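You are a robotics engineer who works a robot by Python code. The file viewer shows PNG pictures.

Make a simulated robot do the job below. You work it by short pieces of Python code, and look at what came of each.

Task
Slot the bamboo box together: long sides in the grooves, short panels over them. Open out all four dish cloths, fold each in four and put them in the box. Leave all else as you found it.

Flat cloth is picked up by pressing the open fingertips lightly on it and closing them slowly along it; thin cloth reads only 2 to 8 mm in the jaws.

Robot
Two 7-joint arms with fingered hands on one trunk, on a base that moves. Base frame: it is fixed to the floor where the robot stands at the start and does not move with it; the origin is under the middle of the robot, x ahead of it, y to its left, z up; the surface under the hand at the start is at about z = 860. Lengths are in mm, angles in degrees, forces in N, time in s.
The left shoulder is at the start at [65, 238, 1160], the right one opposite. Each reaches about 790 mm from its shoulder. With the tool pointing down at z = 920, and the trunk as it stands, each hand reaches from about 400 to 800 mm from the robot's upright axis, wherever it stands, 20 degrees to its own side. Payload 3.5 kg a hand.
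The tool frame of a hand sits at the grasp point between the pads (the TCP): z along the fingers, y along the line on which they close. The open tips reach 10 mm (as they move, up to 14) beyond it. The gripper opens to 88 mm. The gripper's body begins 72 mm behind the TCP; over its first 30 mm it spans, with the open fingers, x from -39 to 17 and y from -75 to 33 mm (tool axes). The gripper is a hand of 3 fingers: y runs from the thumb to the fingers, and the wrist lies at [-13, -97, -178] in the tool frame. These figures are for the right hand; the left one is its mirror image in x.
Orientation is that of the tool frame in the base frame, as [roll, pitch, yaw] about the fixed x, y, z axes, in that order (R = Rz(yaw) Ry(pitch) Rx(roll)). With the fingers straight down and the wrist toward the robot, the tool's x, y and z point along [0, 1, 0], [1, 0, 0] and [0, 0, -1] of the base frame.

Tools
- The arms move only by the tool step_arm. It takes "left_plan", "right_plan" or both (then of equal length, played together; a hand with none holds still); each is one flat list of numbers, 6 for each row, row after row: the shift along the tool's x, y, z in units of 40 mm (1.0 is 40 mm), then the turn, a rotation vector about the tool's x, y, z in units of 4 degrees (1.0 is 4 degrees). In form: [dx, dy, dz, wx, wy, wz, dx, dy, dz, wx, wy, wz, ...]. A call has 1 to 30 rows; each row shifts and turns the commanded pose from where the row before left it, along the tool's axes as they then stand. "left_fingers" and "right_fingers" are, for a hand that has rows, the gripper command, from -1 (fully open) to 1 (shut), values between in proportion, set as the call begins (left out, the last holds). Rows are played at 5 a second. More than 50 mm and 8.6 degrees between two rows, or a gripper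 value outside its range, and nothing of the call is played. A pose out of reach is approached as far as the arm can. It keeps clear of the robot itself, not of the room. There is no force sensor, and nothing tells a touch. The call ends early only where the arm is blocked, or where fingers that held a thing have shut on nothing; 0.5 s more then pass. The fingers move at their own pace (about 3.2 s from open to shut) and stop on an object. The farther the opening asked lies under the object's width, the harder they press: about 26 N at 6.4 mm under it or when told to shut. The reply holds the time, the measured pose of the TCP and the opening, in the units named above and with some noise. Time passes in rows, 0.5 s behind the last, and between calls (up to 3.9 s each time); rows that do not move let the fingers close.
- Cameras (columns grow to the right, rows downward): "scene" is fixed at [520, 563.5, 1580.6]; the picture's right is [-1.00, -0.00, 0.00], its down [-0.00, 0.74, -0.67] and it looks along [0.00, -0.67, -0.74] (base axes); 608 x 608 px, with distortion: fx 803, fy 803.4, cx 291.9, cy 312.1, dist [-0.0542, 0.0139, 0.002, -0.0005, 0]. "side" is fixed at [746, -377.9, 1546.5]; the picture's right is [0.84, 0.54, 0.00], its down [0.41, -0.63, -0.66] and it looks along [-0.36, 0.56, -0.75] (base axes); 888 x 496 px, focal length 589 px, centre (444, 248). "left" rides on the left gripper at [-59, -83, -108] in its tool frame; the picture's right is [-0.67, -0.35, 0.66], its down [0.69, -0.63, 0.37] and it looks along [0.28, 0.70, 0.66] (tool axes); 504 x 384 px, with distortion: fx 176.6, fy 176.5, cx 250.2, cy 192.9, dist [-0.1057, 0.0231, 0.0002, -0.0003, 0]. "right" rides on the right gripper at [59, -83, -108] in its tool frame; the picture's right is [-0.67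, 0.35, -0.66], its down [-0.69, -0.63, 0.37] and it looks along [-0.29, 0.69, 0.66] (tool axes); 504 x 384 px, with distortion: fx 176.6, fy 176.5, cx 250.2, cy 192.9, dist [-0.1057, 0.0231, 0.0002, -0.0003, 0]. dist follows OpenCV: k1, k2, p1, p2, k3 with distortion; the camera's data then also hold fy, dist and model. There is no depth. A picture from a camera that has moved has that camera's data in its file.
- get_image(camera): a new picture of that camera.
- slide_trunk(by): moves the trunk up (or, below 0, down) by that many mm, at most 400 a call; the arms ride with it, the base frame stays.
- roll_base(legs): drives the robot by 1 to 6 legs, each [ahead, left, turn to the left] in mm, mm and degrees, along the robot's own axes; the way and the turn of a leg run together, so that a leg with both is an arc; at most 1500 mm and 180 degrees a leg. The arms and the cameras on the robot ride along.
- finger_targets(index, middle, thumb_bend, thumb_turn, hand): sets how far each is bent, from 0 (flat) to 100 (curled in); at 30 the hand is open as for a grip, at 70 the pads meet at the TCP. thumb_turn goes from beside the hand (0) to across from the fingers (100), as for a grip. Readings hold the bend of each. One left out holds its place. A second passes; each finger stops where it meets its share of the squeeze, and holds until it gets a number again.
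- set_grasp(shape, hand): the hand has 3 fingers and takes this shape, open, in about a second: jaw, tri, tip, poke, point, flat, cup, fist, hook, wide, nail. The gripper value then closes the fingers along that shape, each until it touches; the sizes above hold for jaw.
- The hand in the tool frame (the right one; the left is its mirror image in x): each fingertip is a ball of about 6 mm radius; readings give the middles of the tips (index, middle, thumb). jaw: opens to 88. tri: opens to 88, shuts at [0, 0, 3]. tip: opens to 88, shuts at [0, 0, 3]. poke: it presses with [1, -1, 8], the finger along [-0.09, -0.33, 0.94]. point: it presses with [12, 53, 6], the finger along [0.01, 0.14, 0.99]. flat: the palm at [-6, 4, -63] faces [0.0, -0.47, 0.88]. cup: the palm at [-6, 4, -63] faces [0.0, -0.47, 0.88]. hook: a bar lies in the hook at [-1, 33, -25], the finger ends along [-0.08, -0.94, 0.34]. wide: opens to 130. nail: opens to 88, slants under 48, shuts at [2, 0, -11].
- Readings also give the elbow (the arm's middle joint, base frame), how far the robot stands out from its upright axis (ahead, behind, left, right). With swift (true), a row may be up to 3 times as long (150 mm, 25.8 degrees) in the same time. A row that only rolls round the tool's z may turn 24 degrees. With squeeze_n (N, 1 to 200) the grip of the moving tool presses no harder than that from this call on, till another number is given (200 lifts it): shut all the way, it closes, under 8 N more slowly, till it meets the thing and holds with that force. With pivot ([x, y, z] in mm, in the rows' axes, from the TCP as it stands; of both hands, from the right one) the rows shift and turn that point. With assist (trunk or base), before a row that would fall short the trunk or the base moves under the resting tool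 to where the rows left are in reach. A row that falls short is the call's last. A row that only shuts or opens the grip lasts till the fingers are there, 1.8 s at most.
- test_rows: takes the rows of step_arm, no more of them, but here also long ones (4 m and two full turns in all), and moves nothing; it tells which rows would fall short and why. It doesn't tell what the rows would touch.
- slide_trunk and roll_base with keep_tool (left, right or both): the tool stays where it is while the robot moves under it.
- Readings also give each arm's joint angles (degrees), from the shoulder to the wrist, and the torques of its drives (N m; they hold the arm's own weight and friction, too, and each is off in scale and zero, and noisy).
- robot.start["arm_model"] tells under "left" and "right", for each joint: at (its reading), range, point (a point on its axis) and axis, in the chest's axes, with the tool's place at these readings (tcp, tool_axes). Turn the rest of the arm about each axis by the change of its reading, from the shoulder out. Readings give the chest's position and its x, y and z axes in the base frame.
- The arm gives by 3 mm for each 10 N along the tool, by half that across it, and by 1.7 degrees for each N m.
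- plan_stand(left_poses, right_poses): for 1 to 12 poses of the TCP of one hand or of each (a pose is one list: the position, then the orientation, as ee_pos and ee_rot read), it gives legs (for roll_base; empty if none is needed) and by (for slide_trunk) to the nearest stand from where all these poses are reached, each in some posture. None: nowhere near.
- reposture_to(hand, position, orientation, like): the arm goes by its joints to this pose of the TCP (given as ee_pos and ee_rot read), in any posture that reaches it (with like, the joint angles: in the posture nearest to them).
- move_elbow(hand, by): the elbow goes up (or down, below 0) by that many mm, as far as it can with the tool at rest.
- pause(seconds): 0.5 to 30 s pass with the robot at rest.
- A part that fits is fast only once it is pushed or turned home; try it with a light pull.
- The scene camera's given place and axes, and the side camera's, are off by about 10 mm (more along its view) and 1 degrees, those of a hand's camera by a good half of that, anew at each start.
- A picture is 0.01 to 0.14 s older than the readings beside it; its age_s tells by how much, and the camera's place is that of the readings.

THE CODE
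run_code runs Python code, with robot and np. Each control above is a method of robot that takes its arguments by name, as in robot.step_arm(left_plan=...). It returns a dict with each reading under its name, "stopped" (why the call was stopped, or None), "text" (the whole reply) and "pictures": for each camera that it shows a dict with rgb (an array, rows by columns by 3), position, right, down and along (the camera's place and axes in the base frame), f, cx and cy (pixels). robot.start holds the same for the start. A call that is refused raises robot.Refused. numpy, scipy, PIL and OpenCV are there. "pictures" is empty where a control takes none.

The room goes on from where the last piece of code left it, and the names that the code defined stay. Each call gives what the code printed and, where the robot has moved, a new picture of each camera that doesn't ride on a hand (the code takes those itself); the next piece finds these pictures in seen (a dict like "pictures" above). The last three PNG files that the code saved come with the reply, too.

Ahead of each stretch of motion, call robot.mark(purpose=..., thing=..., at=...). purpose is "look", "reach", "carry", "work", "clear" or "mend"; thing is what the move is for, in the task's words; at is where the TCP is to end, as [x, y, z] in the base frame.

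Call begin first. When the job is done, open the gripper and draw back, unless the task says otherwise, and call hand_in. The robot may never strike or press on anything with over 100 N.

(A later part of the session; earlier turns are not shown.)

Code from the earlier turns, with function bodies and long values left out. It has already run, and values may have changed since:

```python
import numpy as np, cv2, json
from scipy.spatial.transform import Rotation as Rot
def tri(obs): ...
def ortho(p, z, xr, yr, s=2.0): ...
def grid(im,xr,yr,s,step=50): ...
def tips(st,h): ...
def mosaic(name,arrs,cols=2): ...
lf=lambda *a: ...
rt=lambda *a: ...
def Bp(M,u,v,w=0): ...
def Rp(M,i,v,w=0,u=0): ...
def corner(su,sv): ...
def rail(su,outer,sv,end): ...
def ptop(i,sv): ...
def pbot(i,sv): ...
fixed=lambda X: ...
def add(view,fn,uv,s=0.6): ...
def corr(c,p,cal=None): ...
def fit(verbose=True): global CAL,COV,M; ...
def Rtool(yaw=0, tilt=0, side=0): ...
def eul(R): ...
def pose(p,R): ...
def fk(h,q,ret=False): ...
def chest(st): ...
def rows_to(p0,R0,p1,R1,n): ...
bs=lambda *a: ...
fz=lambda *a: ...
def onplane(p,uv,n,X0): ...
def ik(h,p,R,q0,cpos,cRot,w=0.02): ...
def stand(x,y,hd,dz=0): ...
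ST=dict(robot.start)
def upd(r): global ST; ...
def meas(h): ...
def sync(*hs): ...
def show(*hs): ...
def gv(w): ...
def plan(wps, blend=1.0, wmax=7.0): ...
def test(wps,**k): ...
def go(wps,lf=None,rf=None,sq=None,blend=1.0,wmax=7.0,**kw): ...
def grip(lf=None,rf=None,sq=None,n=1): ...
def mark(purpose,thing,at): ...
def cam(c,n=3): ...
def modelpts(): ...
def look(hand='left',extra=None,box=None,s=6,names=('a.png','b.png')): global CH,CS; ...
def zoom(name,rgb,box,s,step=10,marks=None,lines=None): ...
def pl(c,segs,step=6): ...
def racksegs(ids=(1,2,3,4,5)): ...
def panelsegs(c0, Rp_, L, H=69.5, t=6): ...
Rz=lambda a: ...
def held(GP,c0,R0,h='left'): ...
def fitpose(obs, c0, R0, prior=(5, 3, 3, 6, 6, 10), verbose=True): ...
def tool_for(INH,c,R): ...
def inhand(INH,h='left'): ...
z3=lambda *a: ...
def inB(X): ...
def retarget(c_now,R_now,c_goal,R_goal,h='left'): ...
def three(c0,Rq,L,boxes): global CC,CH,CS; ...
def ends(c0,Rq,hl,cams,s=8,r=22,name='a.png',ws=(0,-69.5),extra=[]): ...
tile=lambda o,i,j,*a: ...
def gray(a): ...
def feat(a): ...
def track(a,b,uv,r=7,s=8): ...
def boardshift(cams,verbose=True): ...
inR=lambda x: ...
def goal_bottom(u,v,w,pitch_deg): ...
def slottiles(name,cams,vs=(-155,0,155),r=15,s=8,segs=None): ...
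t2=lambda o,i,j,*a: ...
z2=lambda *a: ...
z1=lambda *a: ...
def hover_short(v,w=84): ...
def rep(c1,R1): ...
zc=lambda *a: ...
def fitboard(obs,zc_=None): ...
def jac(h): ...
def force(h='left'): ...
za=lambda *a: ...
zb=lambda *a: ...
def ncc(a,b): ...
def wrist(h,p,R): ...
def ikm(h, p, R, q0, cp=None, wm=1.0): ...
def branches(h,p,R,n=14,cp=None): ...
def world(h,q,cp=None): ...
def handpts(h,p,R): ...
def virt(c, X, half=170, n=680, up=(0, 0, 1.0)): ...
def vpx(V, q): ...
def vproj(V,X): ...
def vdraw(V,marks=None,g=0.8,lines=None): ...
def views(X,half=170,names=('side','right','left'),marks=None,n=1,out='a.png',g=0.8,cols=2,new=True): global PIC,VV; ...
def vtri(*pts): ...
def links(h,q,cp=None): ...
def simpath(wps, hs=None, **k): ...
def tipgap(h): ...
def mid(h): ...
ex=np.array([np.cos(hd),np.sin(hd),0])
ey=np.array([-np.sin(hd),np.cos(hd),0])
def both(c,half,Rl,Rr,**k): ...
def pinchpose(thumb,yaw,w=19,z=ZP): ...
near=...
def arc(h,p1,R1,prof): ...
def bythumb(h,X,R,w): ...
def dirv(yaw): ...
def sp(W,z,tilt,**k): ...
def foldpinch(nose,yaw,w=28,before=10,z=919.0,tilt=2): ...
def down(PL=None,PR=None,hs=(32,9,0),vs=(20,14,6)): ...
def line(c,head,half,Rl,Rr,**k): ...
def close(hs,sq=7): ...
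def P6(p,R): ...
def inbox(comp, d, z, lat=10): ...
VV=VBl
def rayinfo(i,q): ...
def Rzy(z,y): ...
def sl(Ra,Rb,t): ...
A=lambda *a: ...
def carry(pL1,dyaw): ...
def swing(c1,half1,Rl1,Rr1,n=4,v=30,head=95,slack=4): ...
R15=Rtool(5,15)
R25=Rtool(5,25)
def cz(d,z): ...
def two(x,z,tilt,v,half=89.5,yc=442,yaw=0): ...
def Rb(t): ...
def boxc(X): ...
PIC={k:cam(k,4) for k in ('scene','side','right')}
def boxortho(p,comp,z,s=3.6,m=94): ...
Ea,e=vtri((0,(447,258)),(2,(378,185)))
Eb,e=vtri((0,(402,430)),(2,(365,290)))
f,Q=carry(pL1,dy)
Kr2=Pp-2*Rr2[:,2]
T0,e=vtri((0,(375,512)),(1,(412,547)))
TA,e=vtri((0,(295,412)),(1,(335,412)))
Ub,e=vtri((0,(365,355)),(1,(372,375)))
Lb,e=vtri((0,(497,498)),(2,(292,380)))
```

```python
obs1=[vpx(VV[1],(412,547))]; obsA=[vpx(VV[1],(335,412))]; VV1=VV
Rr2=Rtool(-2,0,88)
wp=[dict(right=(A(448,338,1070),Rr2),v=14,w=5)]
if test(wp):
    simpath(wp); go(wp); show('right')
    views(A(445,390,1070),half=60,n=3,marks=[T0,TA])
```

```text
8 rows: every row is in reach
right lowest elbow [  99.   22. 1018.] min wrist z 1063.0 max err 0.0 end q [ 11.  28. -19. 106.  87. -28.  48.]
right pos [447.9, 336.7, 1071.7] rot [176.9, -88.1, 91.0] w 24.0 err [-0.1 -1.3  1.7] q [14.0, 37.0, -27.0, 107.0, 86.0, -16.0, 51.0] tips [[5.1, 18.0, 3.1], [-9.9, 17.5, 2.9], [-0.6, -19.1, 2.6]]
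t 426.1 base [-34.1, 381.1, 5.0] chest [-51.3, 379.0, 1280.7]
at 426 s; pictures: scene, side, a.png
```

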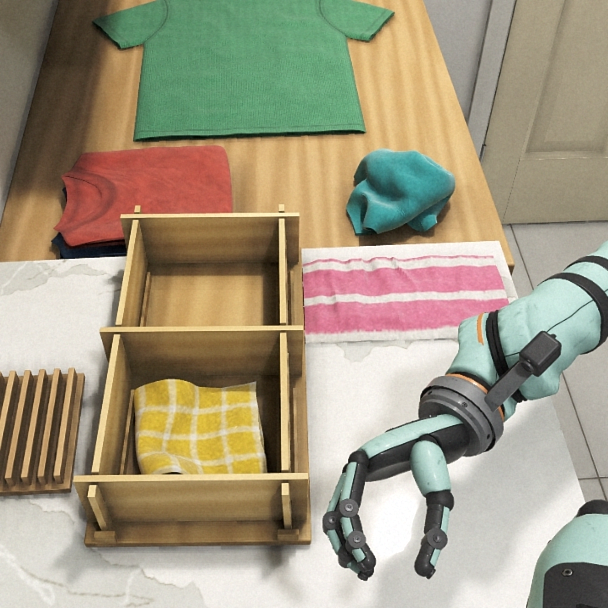

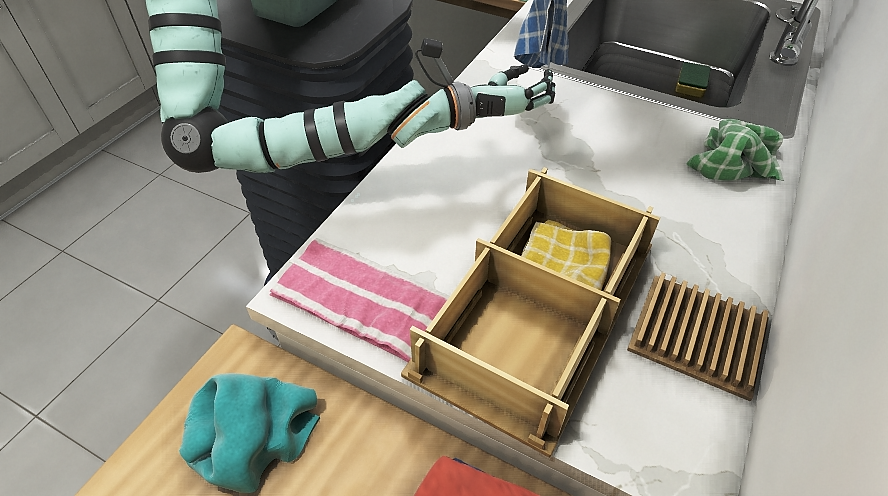

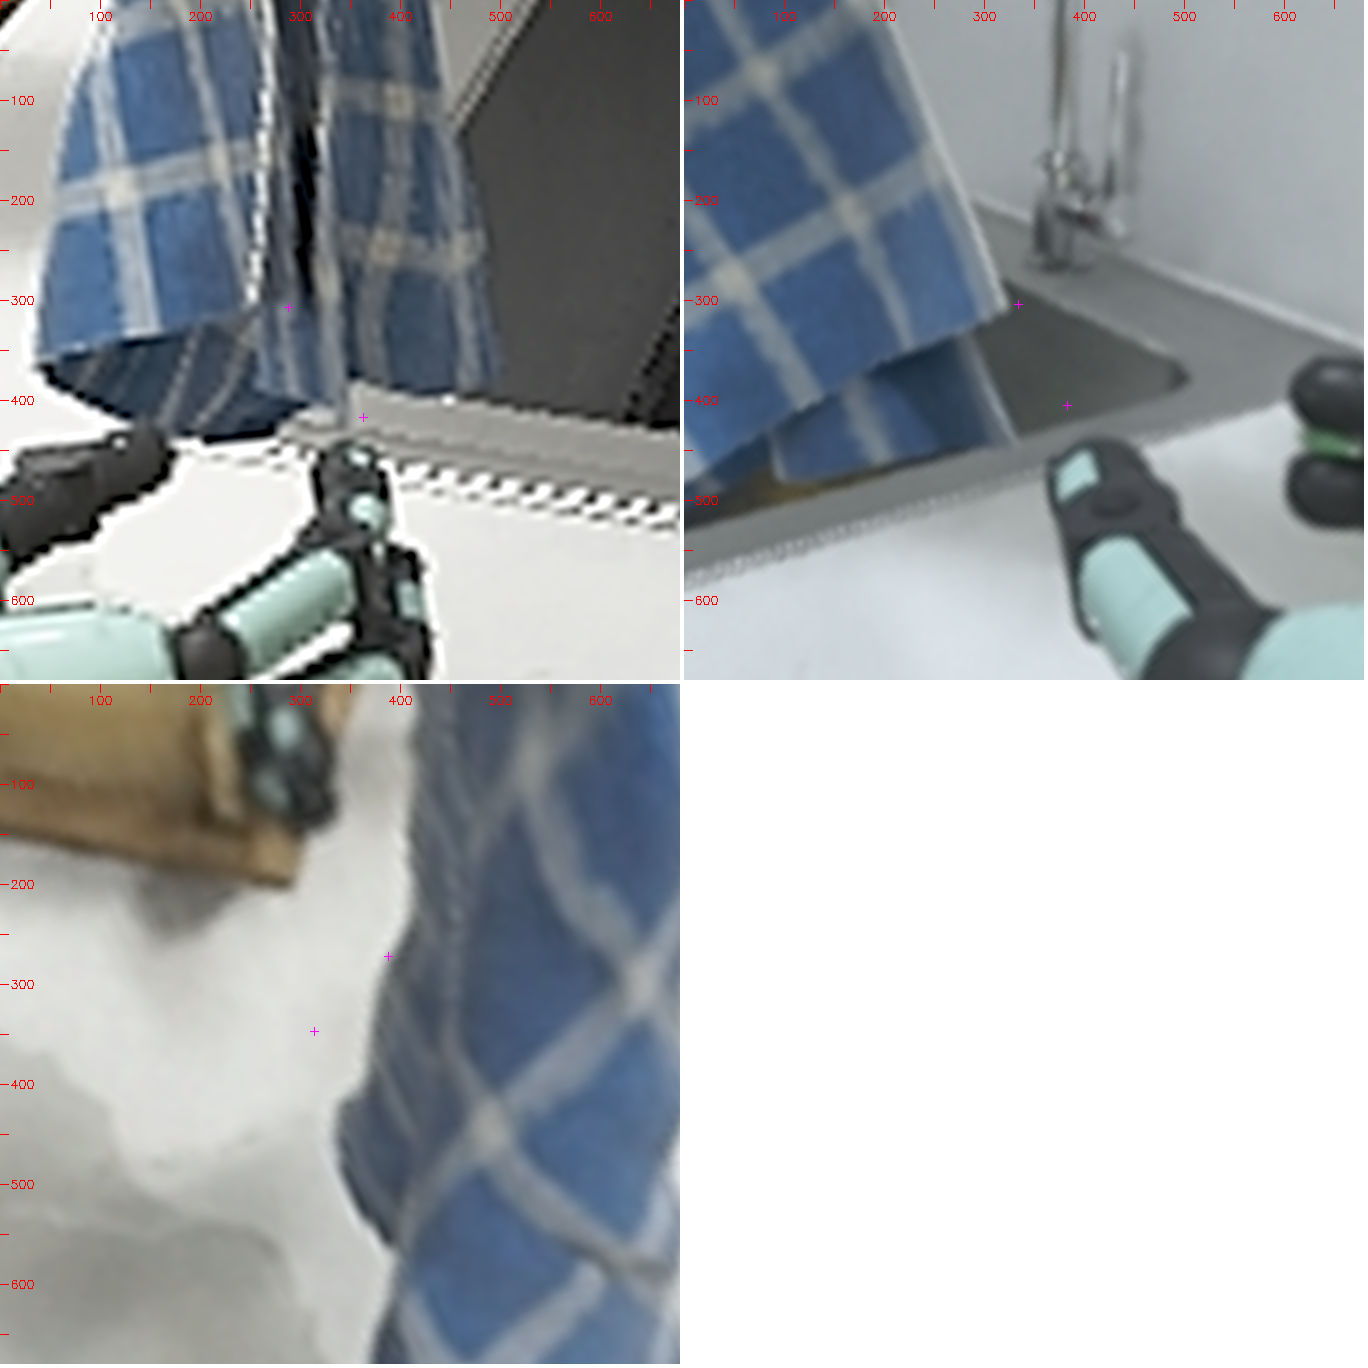

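```python
X,e=tri(obs1+[vpx(VV[1],(336,443))]); print('two right views',X.round(1),e)
X,e=tri(obs1+[vpx(VV[1],(336,443)),vpx(VV[0],(338,425)),vpx(VV[2],(345,415))]); print('all',X.round(1),e); T0=X
print(vtri((0,(338,425)),(1,(336,443)),(2,(345,415))))
print('A',tri(obsA+[vpx(VV[1],(327,313))]), vtri((0,(250,305)),(1,(327,313))))
print('B up',vtri((0,(328,250)),(1,(277,340))))
print('B stripe',vtri((0,(372,390)),(1,(205,462))),vtri((0,(300,400)),(1,(205,462))),vtri((0,(498,385)),(2,(340,460))))
```

```text
two right views [ 449.7  400.9 1044.6] [array([0.4, 0.3]), array([-0.4, -0.2])]
all [ 445.7  392.9 1049.5] [array([-2.9,  3.8]), array([-0.7, -0.6]), array([1.2, 1. ]), array([-0.8,  1.1])]
(array([ 443.9,  392.4, 1049.7]), [[0.0, 0.7], [-1.3, 0.7], [-0.5, 0.1]])
A (array([ 439.22333802,  383.6943753 , 1077.87269857]), [array([-0., -0.]), array([0., 0.])]) (array([ 434.2,  374.6, 1082.2]), [[-0.1, 0.5], [-0.8, -0.2]])
B up (array([ 437.1,  404.6, 1072.3]), [[-0.5, 4.0], [-5.4, -1.7]])
B stripe (array([ 434.1,  434.1, 1030.7]), [[-0.3, 1.3], [-1.6, -0.6]]) (array([ 427.5,  414.6, 1039.6]), [[-0.1, 0.4], [-0.5, -0.2]]) (array([ 453.8,  408.7, 1053.1]), [[-8.7, -1.4], [-2.2, 7.5]])
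at 426 s; pictures: none, as the robot has not moved
```

```python
Rr2=Rzy([-0.37,0.92,-0.08],[0.92,0.37,0.08]); Kr2=A(439,405,1058.5)-A(0,0,1.5)
wp=[dict(right=(Kr2+Rr2@A(0,0,-38),Rr2),v=14,w=5),dict(right=(Kr2,Rr2),v=9)]
if test(wp):
    simpath(wp); go(wp); show('right')
    views(Kr2,half=50,n=1,marks=list(tips(ST,'right')))
```

```text
11 rows: every row is in reach
right lowest elbow [ 134.   22. 1031.] min wrist z 1051.0 max err 0.0 end q [ 25.  23. -23.  86. 123. -50.  20.]
right pos [438.7, 404.7, 1059.3] rot [133.6, -83.5, 158.5] w 24.0 err [-0.3 -0.3  2.3] q [26.0, 26.0, -26.0, 88.0, 125.0, -48.0, 19.0] tips [[5.1, 18.0, 3.1], [-9.9, 17.5, 2.9], [-0.6, -19.1, 2.6]]
t 428.8 base [-34.1, 381.1, 5.0] chest [-51.1, 379.3, 1280.7]
at 429 s; pictures: scene, side, a.png
```

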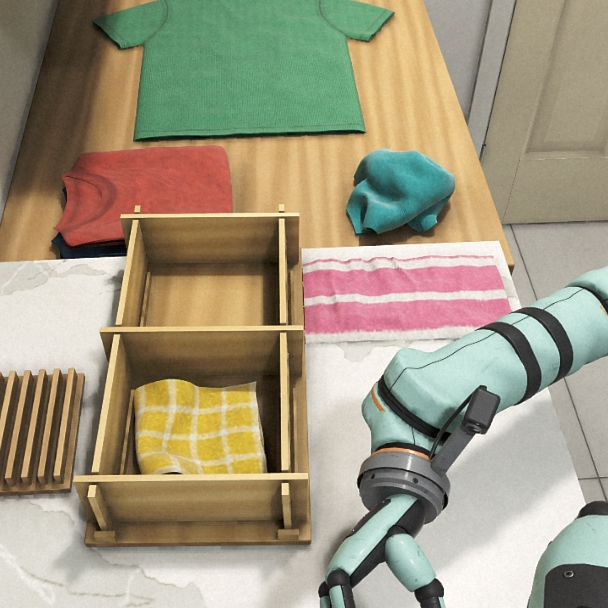

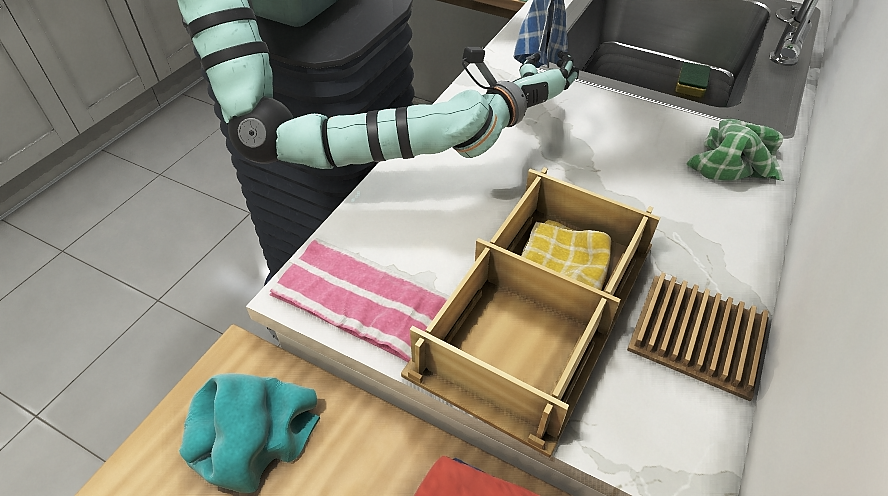

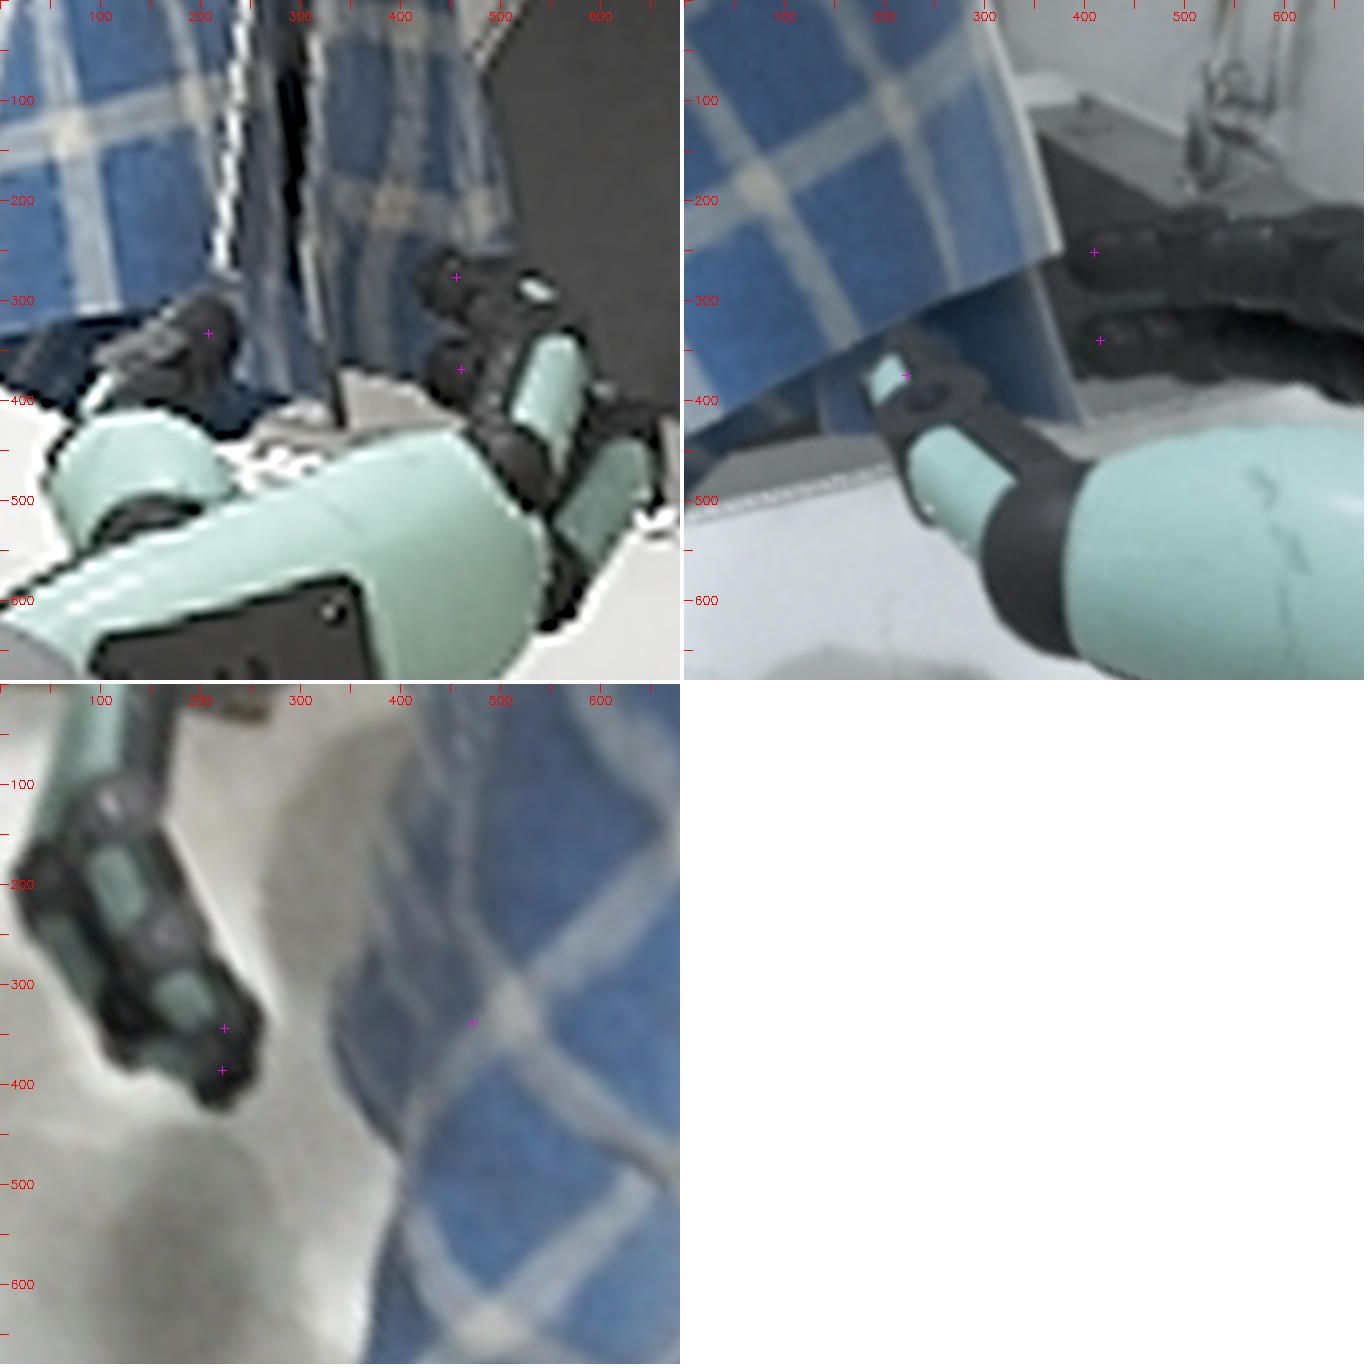

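```python
def Lturn(fw,yaw=-100,inw=0): 
    return Rot.from_rotvec(np.radians(-fw)*ey).as_matrix()@Rot.from_rotvec(np.radians(-inw)*ex).as_matrix()@Rtool(yaw,0)
print(Lturn(30)[:,2].round(2),Lturn(30,inw=20)[:,2].round(2))
cC=A(590,455,1190); c0=A(598,463,0)
for fw,yw,inw in ((30,-100,0),(35,-105,10),(40,-110,0)):
    La=Lturn(fw,yw,inw); Lb=Lturn(fw+5,yw,inw)
    wp=swing(cC,100,La,R15)+[both(cz(0,1140),100,La,R15,v=22),both(cz(-70,1056),100,La,R15,v=26),both(cz(-195,945),100,Lb,R25,v=28),both(cz(-238,927),100,Lb,R25,v=16)]
    test(wp); simpath(wp)
```

```text
[ 0.5   0.04 -0.87] [ 0.5  -0.3  -0.81]
30 rows: every row is in reach
left lowest elbow [  58.  813. 1064.] min wrist z 1094.0 max err 0.0 end q [ 18.  42. -36. 117.  71. -69. -49.]
right lowest elbow [ 179.   44. 1047.] min wrist z 1047.0 max err 0.0 end q [  32.   34.  -72.  119.    8. -104.  118.]
30 rows: every row is in reach
left lowest elbow [  28.  795. 1040.] min wrist z 1079.0 max err 0.0 end q [ 11.  37. -26. 114.  82. -70. -74.]
right lowest elbow [ 179.   44. 1047.] min wrist z 1047.0 max err 0.0 end q [  32.   34.  -72.  119.    8. -104.  118.]
30 rows: every row is in reach
left lowest elbow [  41.  802. 1049.] min wrist z 1090.0 max err 0.0 end q [ 14.  39. -34. 120.  64. -72. -60.]
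right lowest elbow [ 179.   44. 1047.] min wrist z 1047.0 max err 0.0 end q [  32.   34.  -72.  119.    8. -104.  118.]
at 429 s; pictures: scene, side
```

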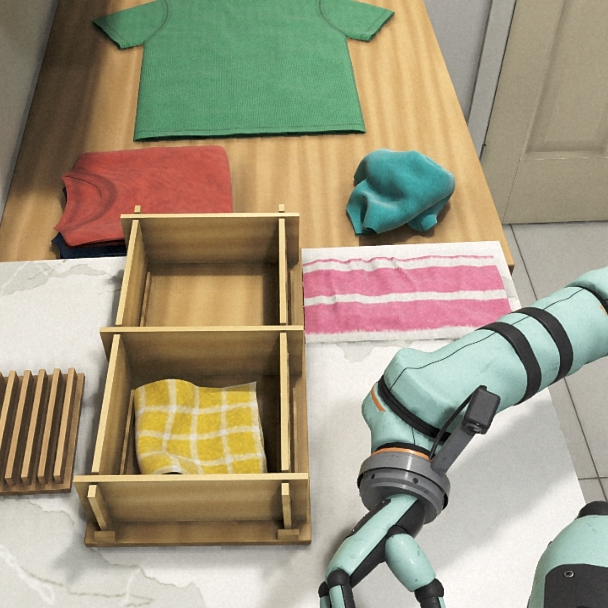

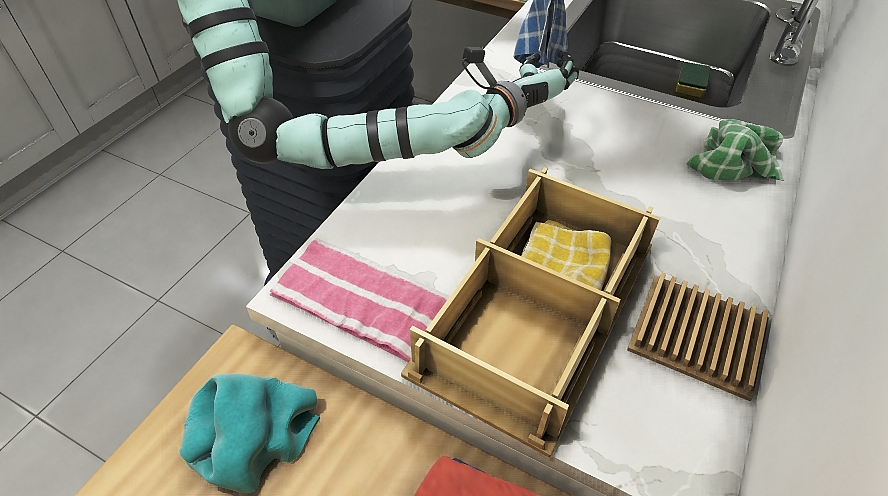

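```python
close(['right'],sq=7); print(ST['right_fingertips'])
La=Lturn(28,-112,12); Lb=Lturn(28,-112,12)
wp=swing(cC,101,La,R15,slack=8,v=26)
if tipgap('right')>5 and test(wp):
    simpath(wp); mark('work','blue dish cloth (open out)',cC-101*ey)
    go(wp); print(tipgap('left'),tipgap('right')); show()
    views(cC-[0,0,100],half=190,n=1)
```

```text
gap [7.2] 430.8
[[5.1, 3.5, 4.2], [-10.2, 3.5, 5.0], [-0.3, -3.7, 3.6]]
14 rows: every row is in reach
left lowest elbow [ 272.  709. 1273.] min wrist z 1355.0 max err 0.0 end q [  79.   30.  -30.   43.  127. -108.  -71.]
right lowest elbow [ 179.   44. 1047.] min wrist z 1065.0 max err 0.0 end q [ 74.  33. -47.  85.  62. -97.  85.]
5.8 4.7
left pos [580.4, 555.1, 1191.8] rot [-176.3, -29.9, -26.1] w 0.0 err [-0.8 -0.5  1.8] q [78.0, 30.0, -28.0, 46.0, 126.0, -109.0, -68.0] tips [[-4.6, 4.9, 3.7], [8.8, -0.2, 4.2], [-0.3, -3.4, 3.3]]
right pos [598.1, 353.9, 1192.7] rot [164.8, -0.1, 95.1] w 0.0 err [-0.7 -0.5  2.7] q [80.0, 38.0, -56.0, 87.0, 66.0, -92.0, 90.0] tips [[5.1, 3.5, 4.2], [-10.2, 3.5, 5.0], [-1.1, -1.2, 3.2]]
t 434.8 base [-34.1, 381.1, 5.0] chest [-50.3, 379.4, 1281.5]
at 436 s; pictures: scene, side, a.png
```

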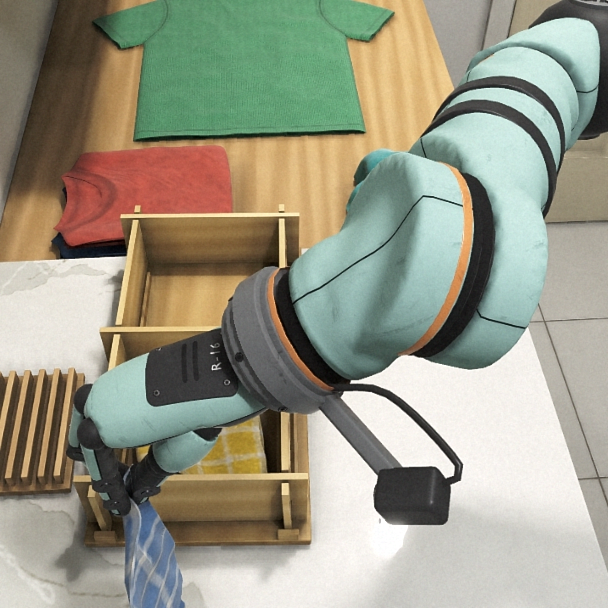

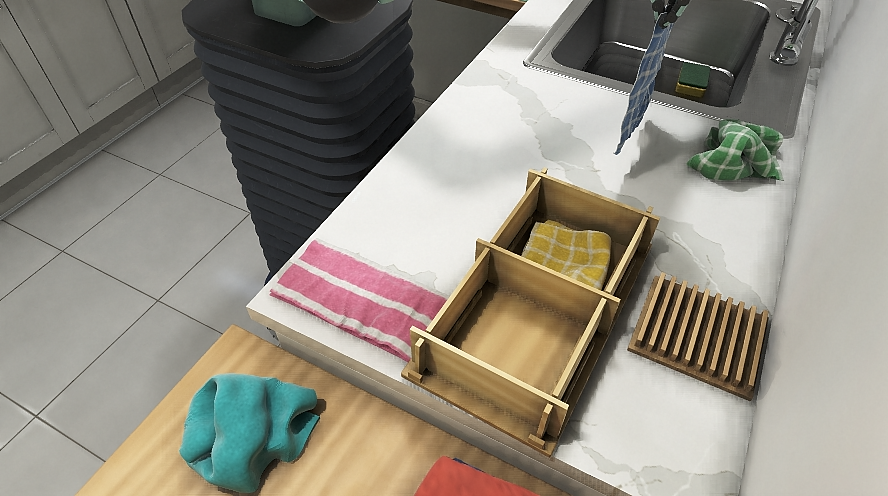

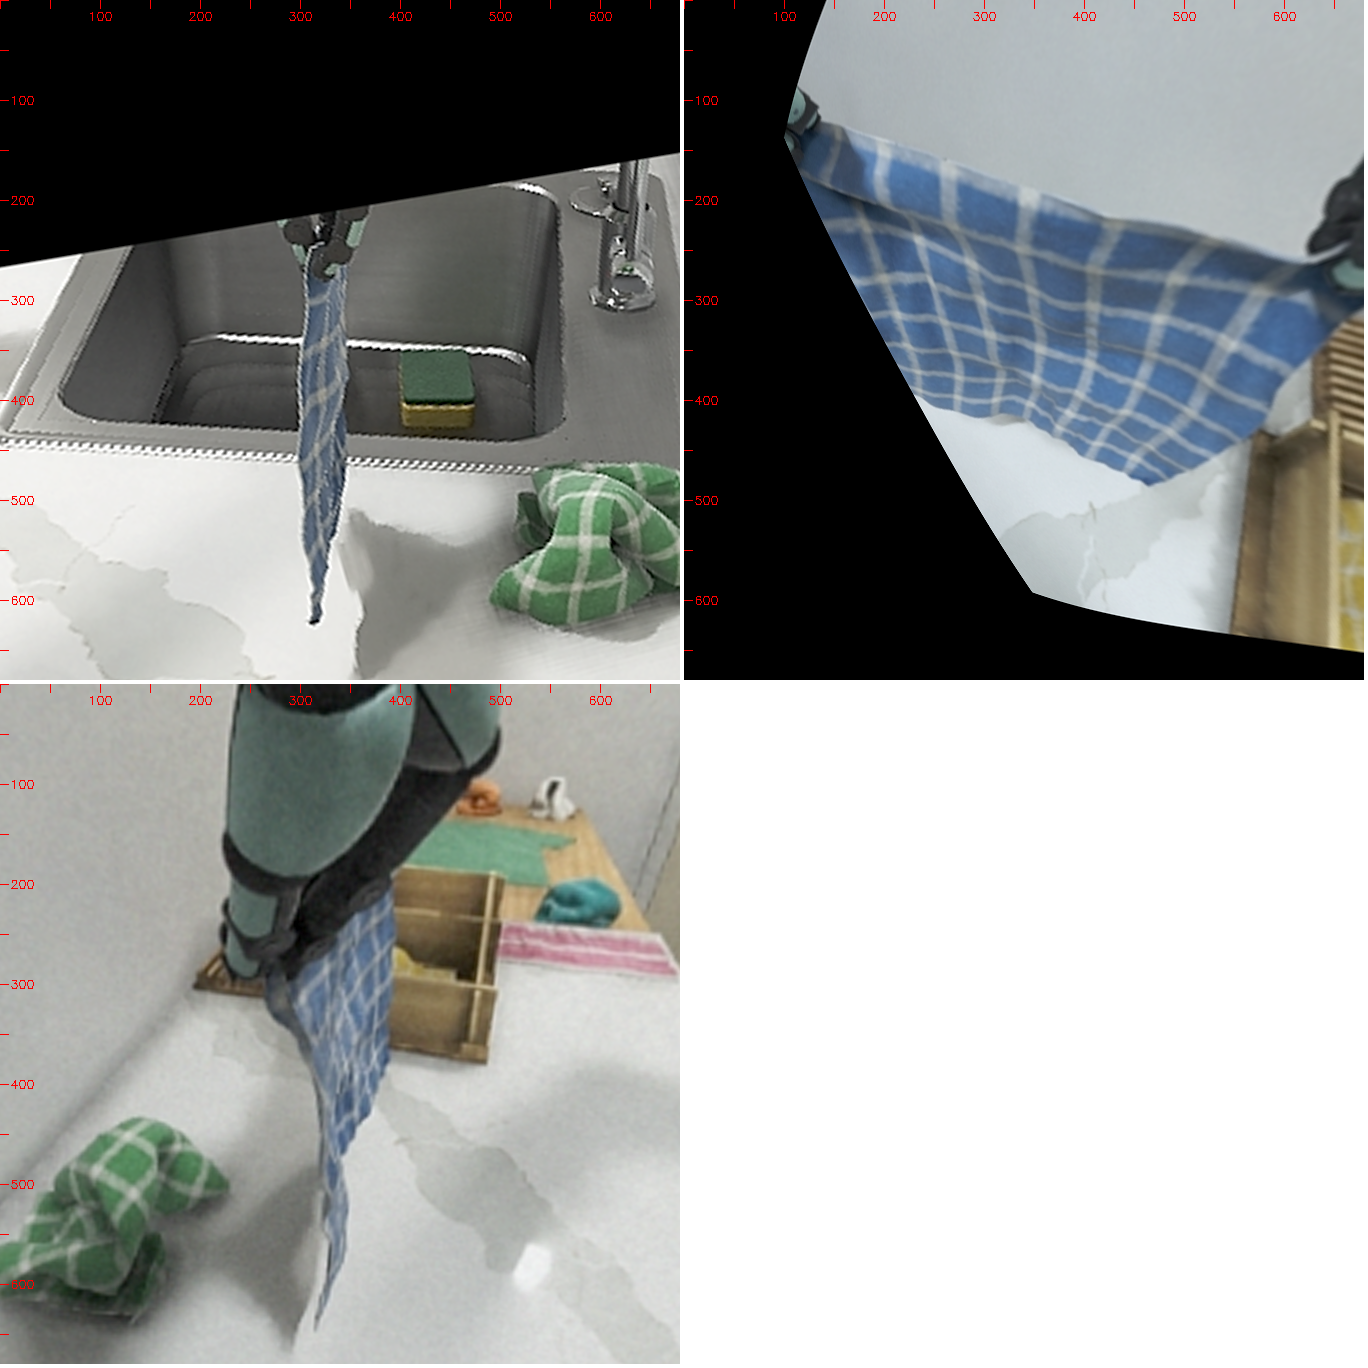

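```python
c0=A(598,459,0)
wp=[both(cz(0,1140),100,La,R15,v=22),both(cz(-70,1056),100,La,R15,v=26),both(cz(-195,945),100,La,R25,v=28),both(cz(-238,927),100,La,R25,v=16)]
if test(wp):
    simpath(wp); mark('carry','blue dish cloth (lay flat)',cz(-238,927)-100*ey)
    go(wp); print(tipgap('left'),tipgap('right')); show()
    views(A(440,450,912),half=170,n=1)
```

```text
17 rows: every row is in reach
left lowest elbow [  72.  796. 1056.] min wrist z 1092.0 max err 0.0 end q [ 20.  37. -29. 107.  97. -83. -69.]
right lowest elbow [ 210.   26. 1081.] min wrist z 1047.0 max err 0.0 end q [  38.   36.  -79.  119.   13. -107.  126.]
5.8 4.7
left pos [351.2, 537.7, 929.5] rot [-176.4, -30.1, -26.0] w 0.0 err [-1.  -0.2  2.5] q [20.0, 38.0, -29.0, 108.0, 97.0, -82.0, -68.0] tips [[-4.6, 4.9, 3.7], [8.8, -0.2, 4.2], [-0.3, -3.4, 3.3]]
right pos [369.2, 339.1, 928.9] rot [154.9, 0.1, 94.9] w 0.0 err [-0.4  0.5  1.9] q [38.0, 36.0, -79.0, 120.0, 13.0, -108.0, 126.0] tips [[5.1, 3.5, 4.2], [-10.2, 3.5, 5.0], [-1.1, -1.2, 3.2]]
t 441.7 base [-34.1, 381.1, 5.0] chest [-52.8, 379.7, 1281.2]
at 442 s; pictures: scene, side, a.png
```

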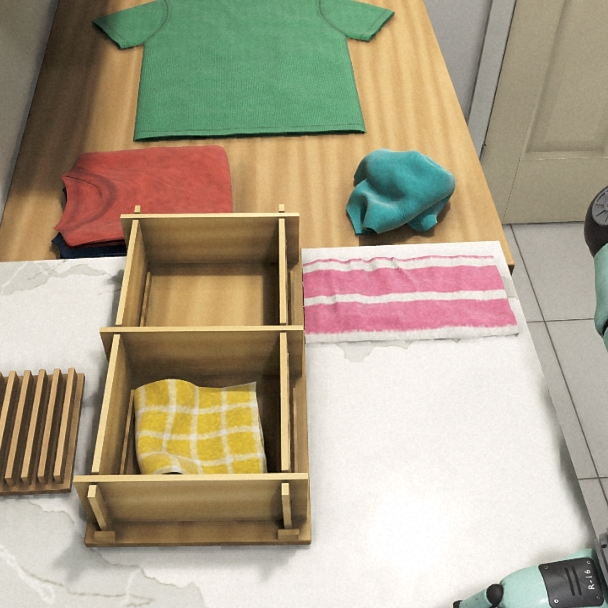

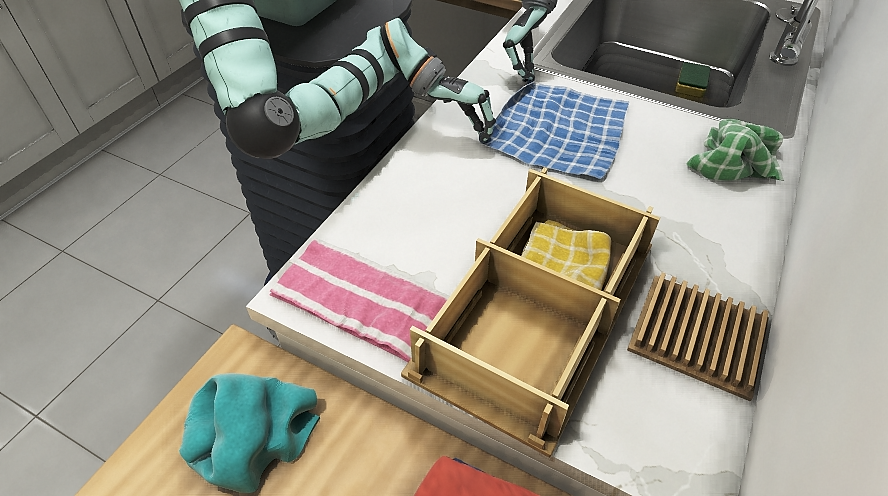

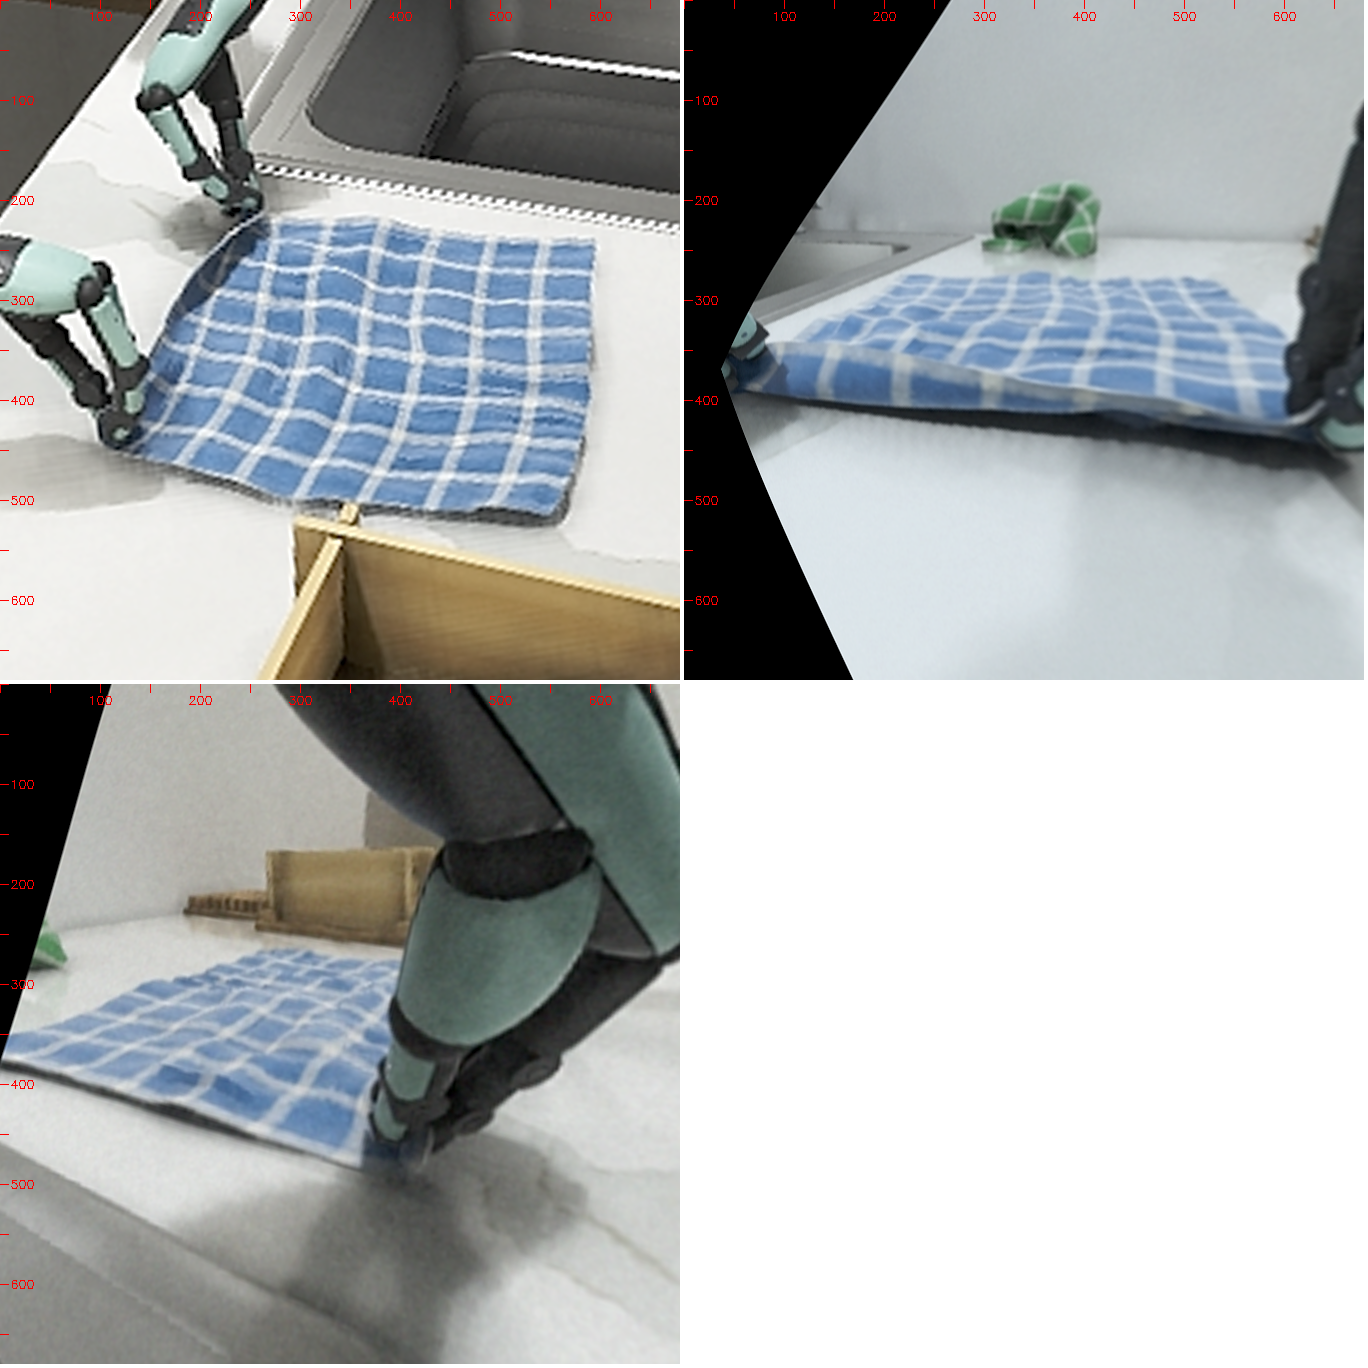

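```python
Lc=Rot.from_euler('z',-35,degrees=True).as_matrix()@Lturn(20,-112,20)
w0=[both(cz(-246,926),101,Lc,R25,v=4,w=6)]
w1=[both(cz(-256,936),107,Lc,R25,v=8),both(cz(-262,968),108,sl(Lc,Rtool(5,12),0.1),Rtool(5,20),v=14),both(cz(-235,1005),108,sl(Lc,Rtool(5,12),0.55),Rtool(5,12),v=20,w=9)]
print(Lc[:,2].round(2),(Lc@A(-59,-83,-108)).round())
if test(w0+w1):
    simpath(w0+w1); go(w0)
    mark('clear','blue dish cloth',cz(-235,1005)-108*ey)
    go([both(cz(-247,926),102,Lc,R25,v=0.5)],lf=gv(22),rf=gv(24))
    go(w1); show()
    PIC={k:cam(k,2) for k in ('left','right','side')}
    mosaic('a.png',[grid(ortho(PIC[k],913,(310,610),(300,600),2.25),(310,610),(300,600),2.25,50) for k in ('left','right','side')])
```

```text
[ 0.11 -0.46 -0.88] [ 34. 132.  58.]
20 rows: every row is in reach
left lowest elbow [  26.  804. 1047.] min wrist z 1077.0 max err 0.0 end q [ 11.  38. -17. 121.  83. -67. -20.]
right lowest elbow [ 205.   25. 1080.] min wrist z 1046.0 max err 0.0 end q [  41.   37.  -60.  129.   46. -120.  118.]
Traceback (most recent call last):
  File "code224", line 9, in <module>
    go(w1); show()
    ~~^^^^
  File "code12", line 56, in go
    r=upd(robot.step_arm(**a,**kw))
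          ~~~~~~~~~~~~~~^^^^^^^^^^
Refused: row 6 steps farther than a row can; nothing moved
at 446 s; pictures: scene, side
```

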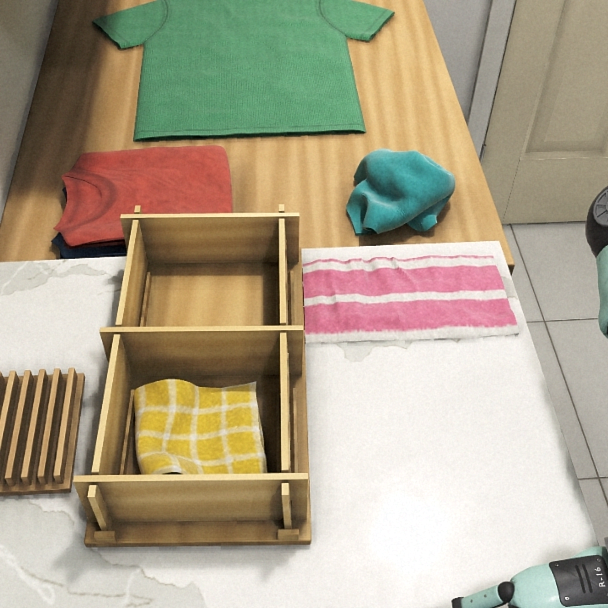

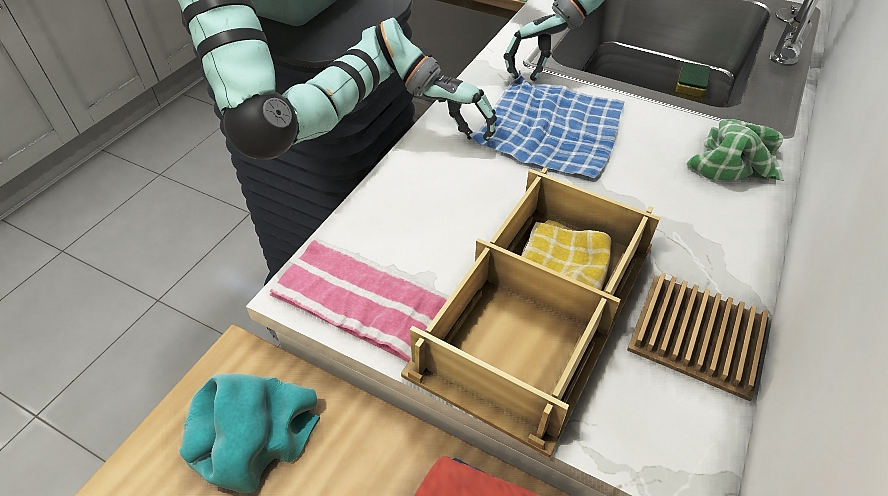

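```python
w1=[both(cz(-256,936),107,Lc,R25,v=8),both(cz(-262,968),108,sl(Lc,Rtool(5,8),0.12),Rtool(5,20),v=14),both(cz(-215,1000),104,sl(Lc,Rtool(5,8),0.7),Rtool(5,8),v=20,w=7)]
simpath(w1); go(w1); show()
PIC={k:cam(k,2) for k in ('left','right','side')}
mosaic('a.png',[grid(ortho(PIC[k],913,(310,610),(300,600),2.25),(310,610),(300,600),2.25,50) for k in ('left','right','side')])
```

```text
left lowest elbow [  37.  769. 1026.] min wrist z 1079.0 max err 0.0 end q [ 12.  30. -19. 124.  59. -76.  13.]
right lowest elbow [ 206.   22. 1082.] min wrist z 1049.0 max err 0.0 end q [  45.   37.  -60.  124.   52. -116.  116.]
left pos [374.0, 543.3, 1002.5] rot [163.3, -6.2, 50.7] w 23.2 err [-0.8 -0.6  2.5] q [14.0, 35.0, -23.0, 126.0, 58.0, -73.0, 18.0] tips [[-5.2, 17.6, 2.4], [8.5, 16.9, 3.6], [-0.1, -19.0, 2.4]]
right pos [392.5, 336.9, 1002.3] rot [171.7, -0.2, 95.0] w 24.3 err [-0.4  0.2  2.3] q [44.0, 37.0, -59.0, 125.0, 52.0, -117.0, 116.0] tips [[4.6, 18.1, 4.4], [-8.9, 17.8, 3.0], [-0.4, -18.1, 2.0]]
t 449.9 base [-34.1, 381.1, 5.0] chest [-52.4, 379.4, 1280.9]
at 450 s; pictures: scene, side, a.png
```

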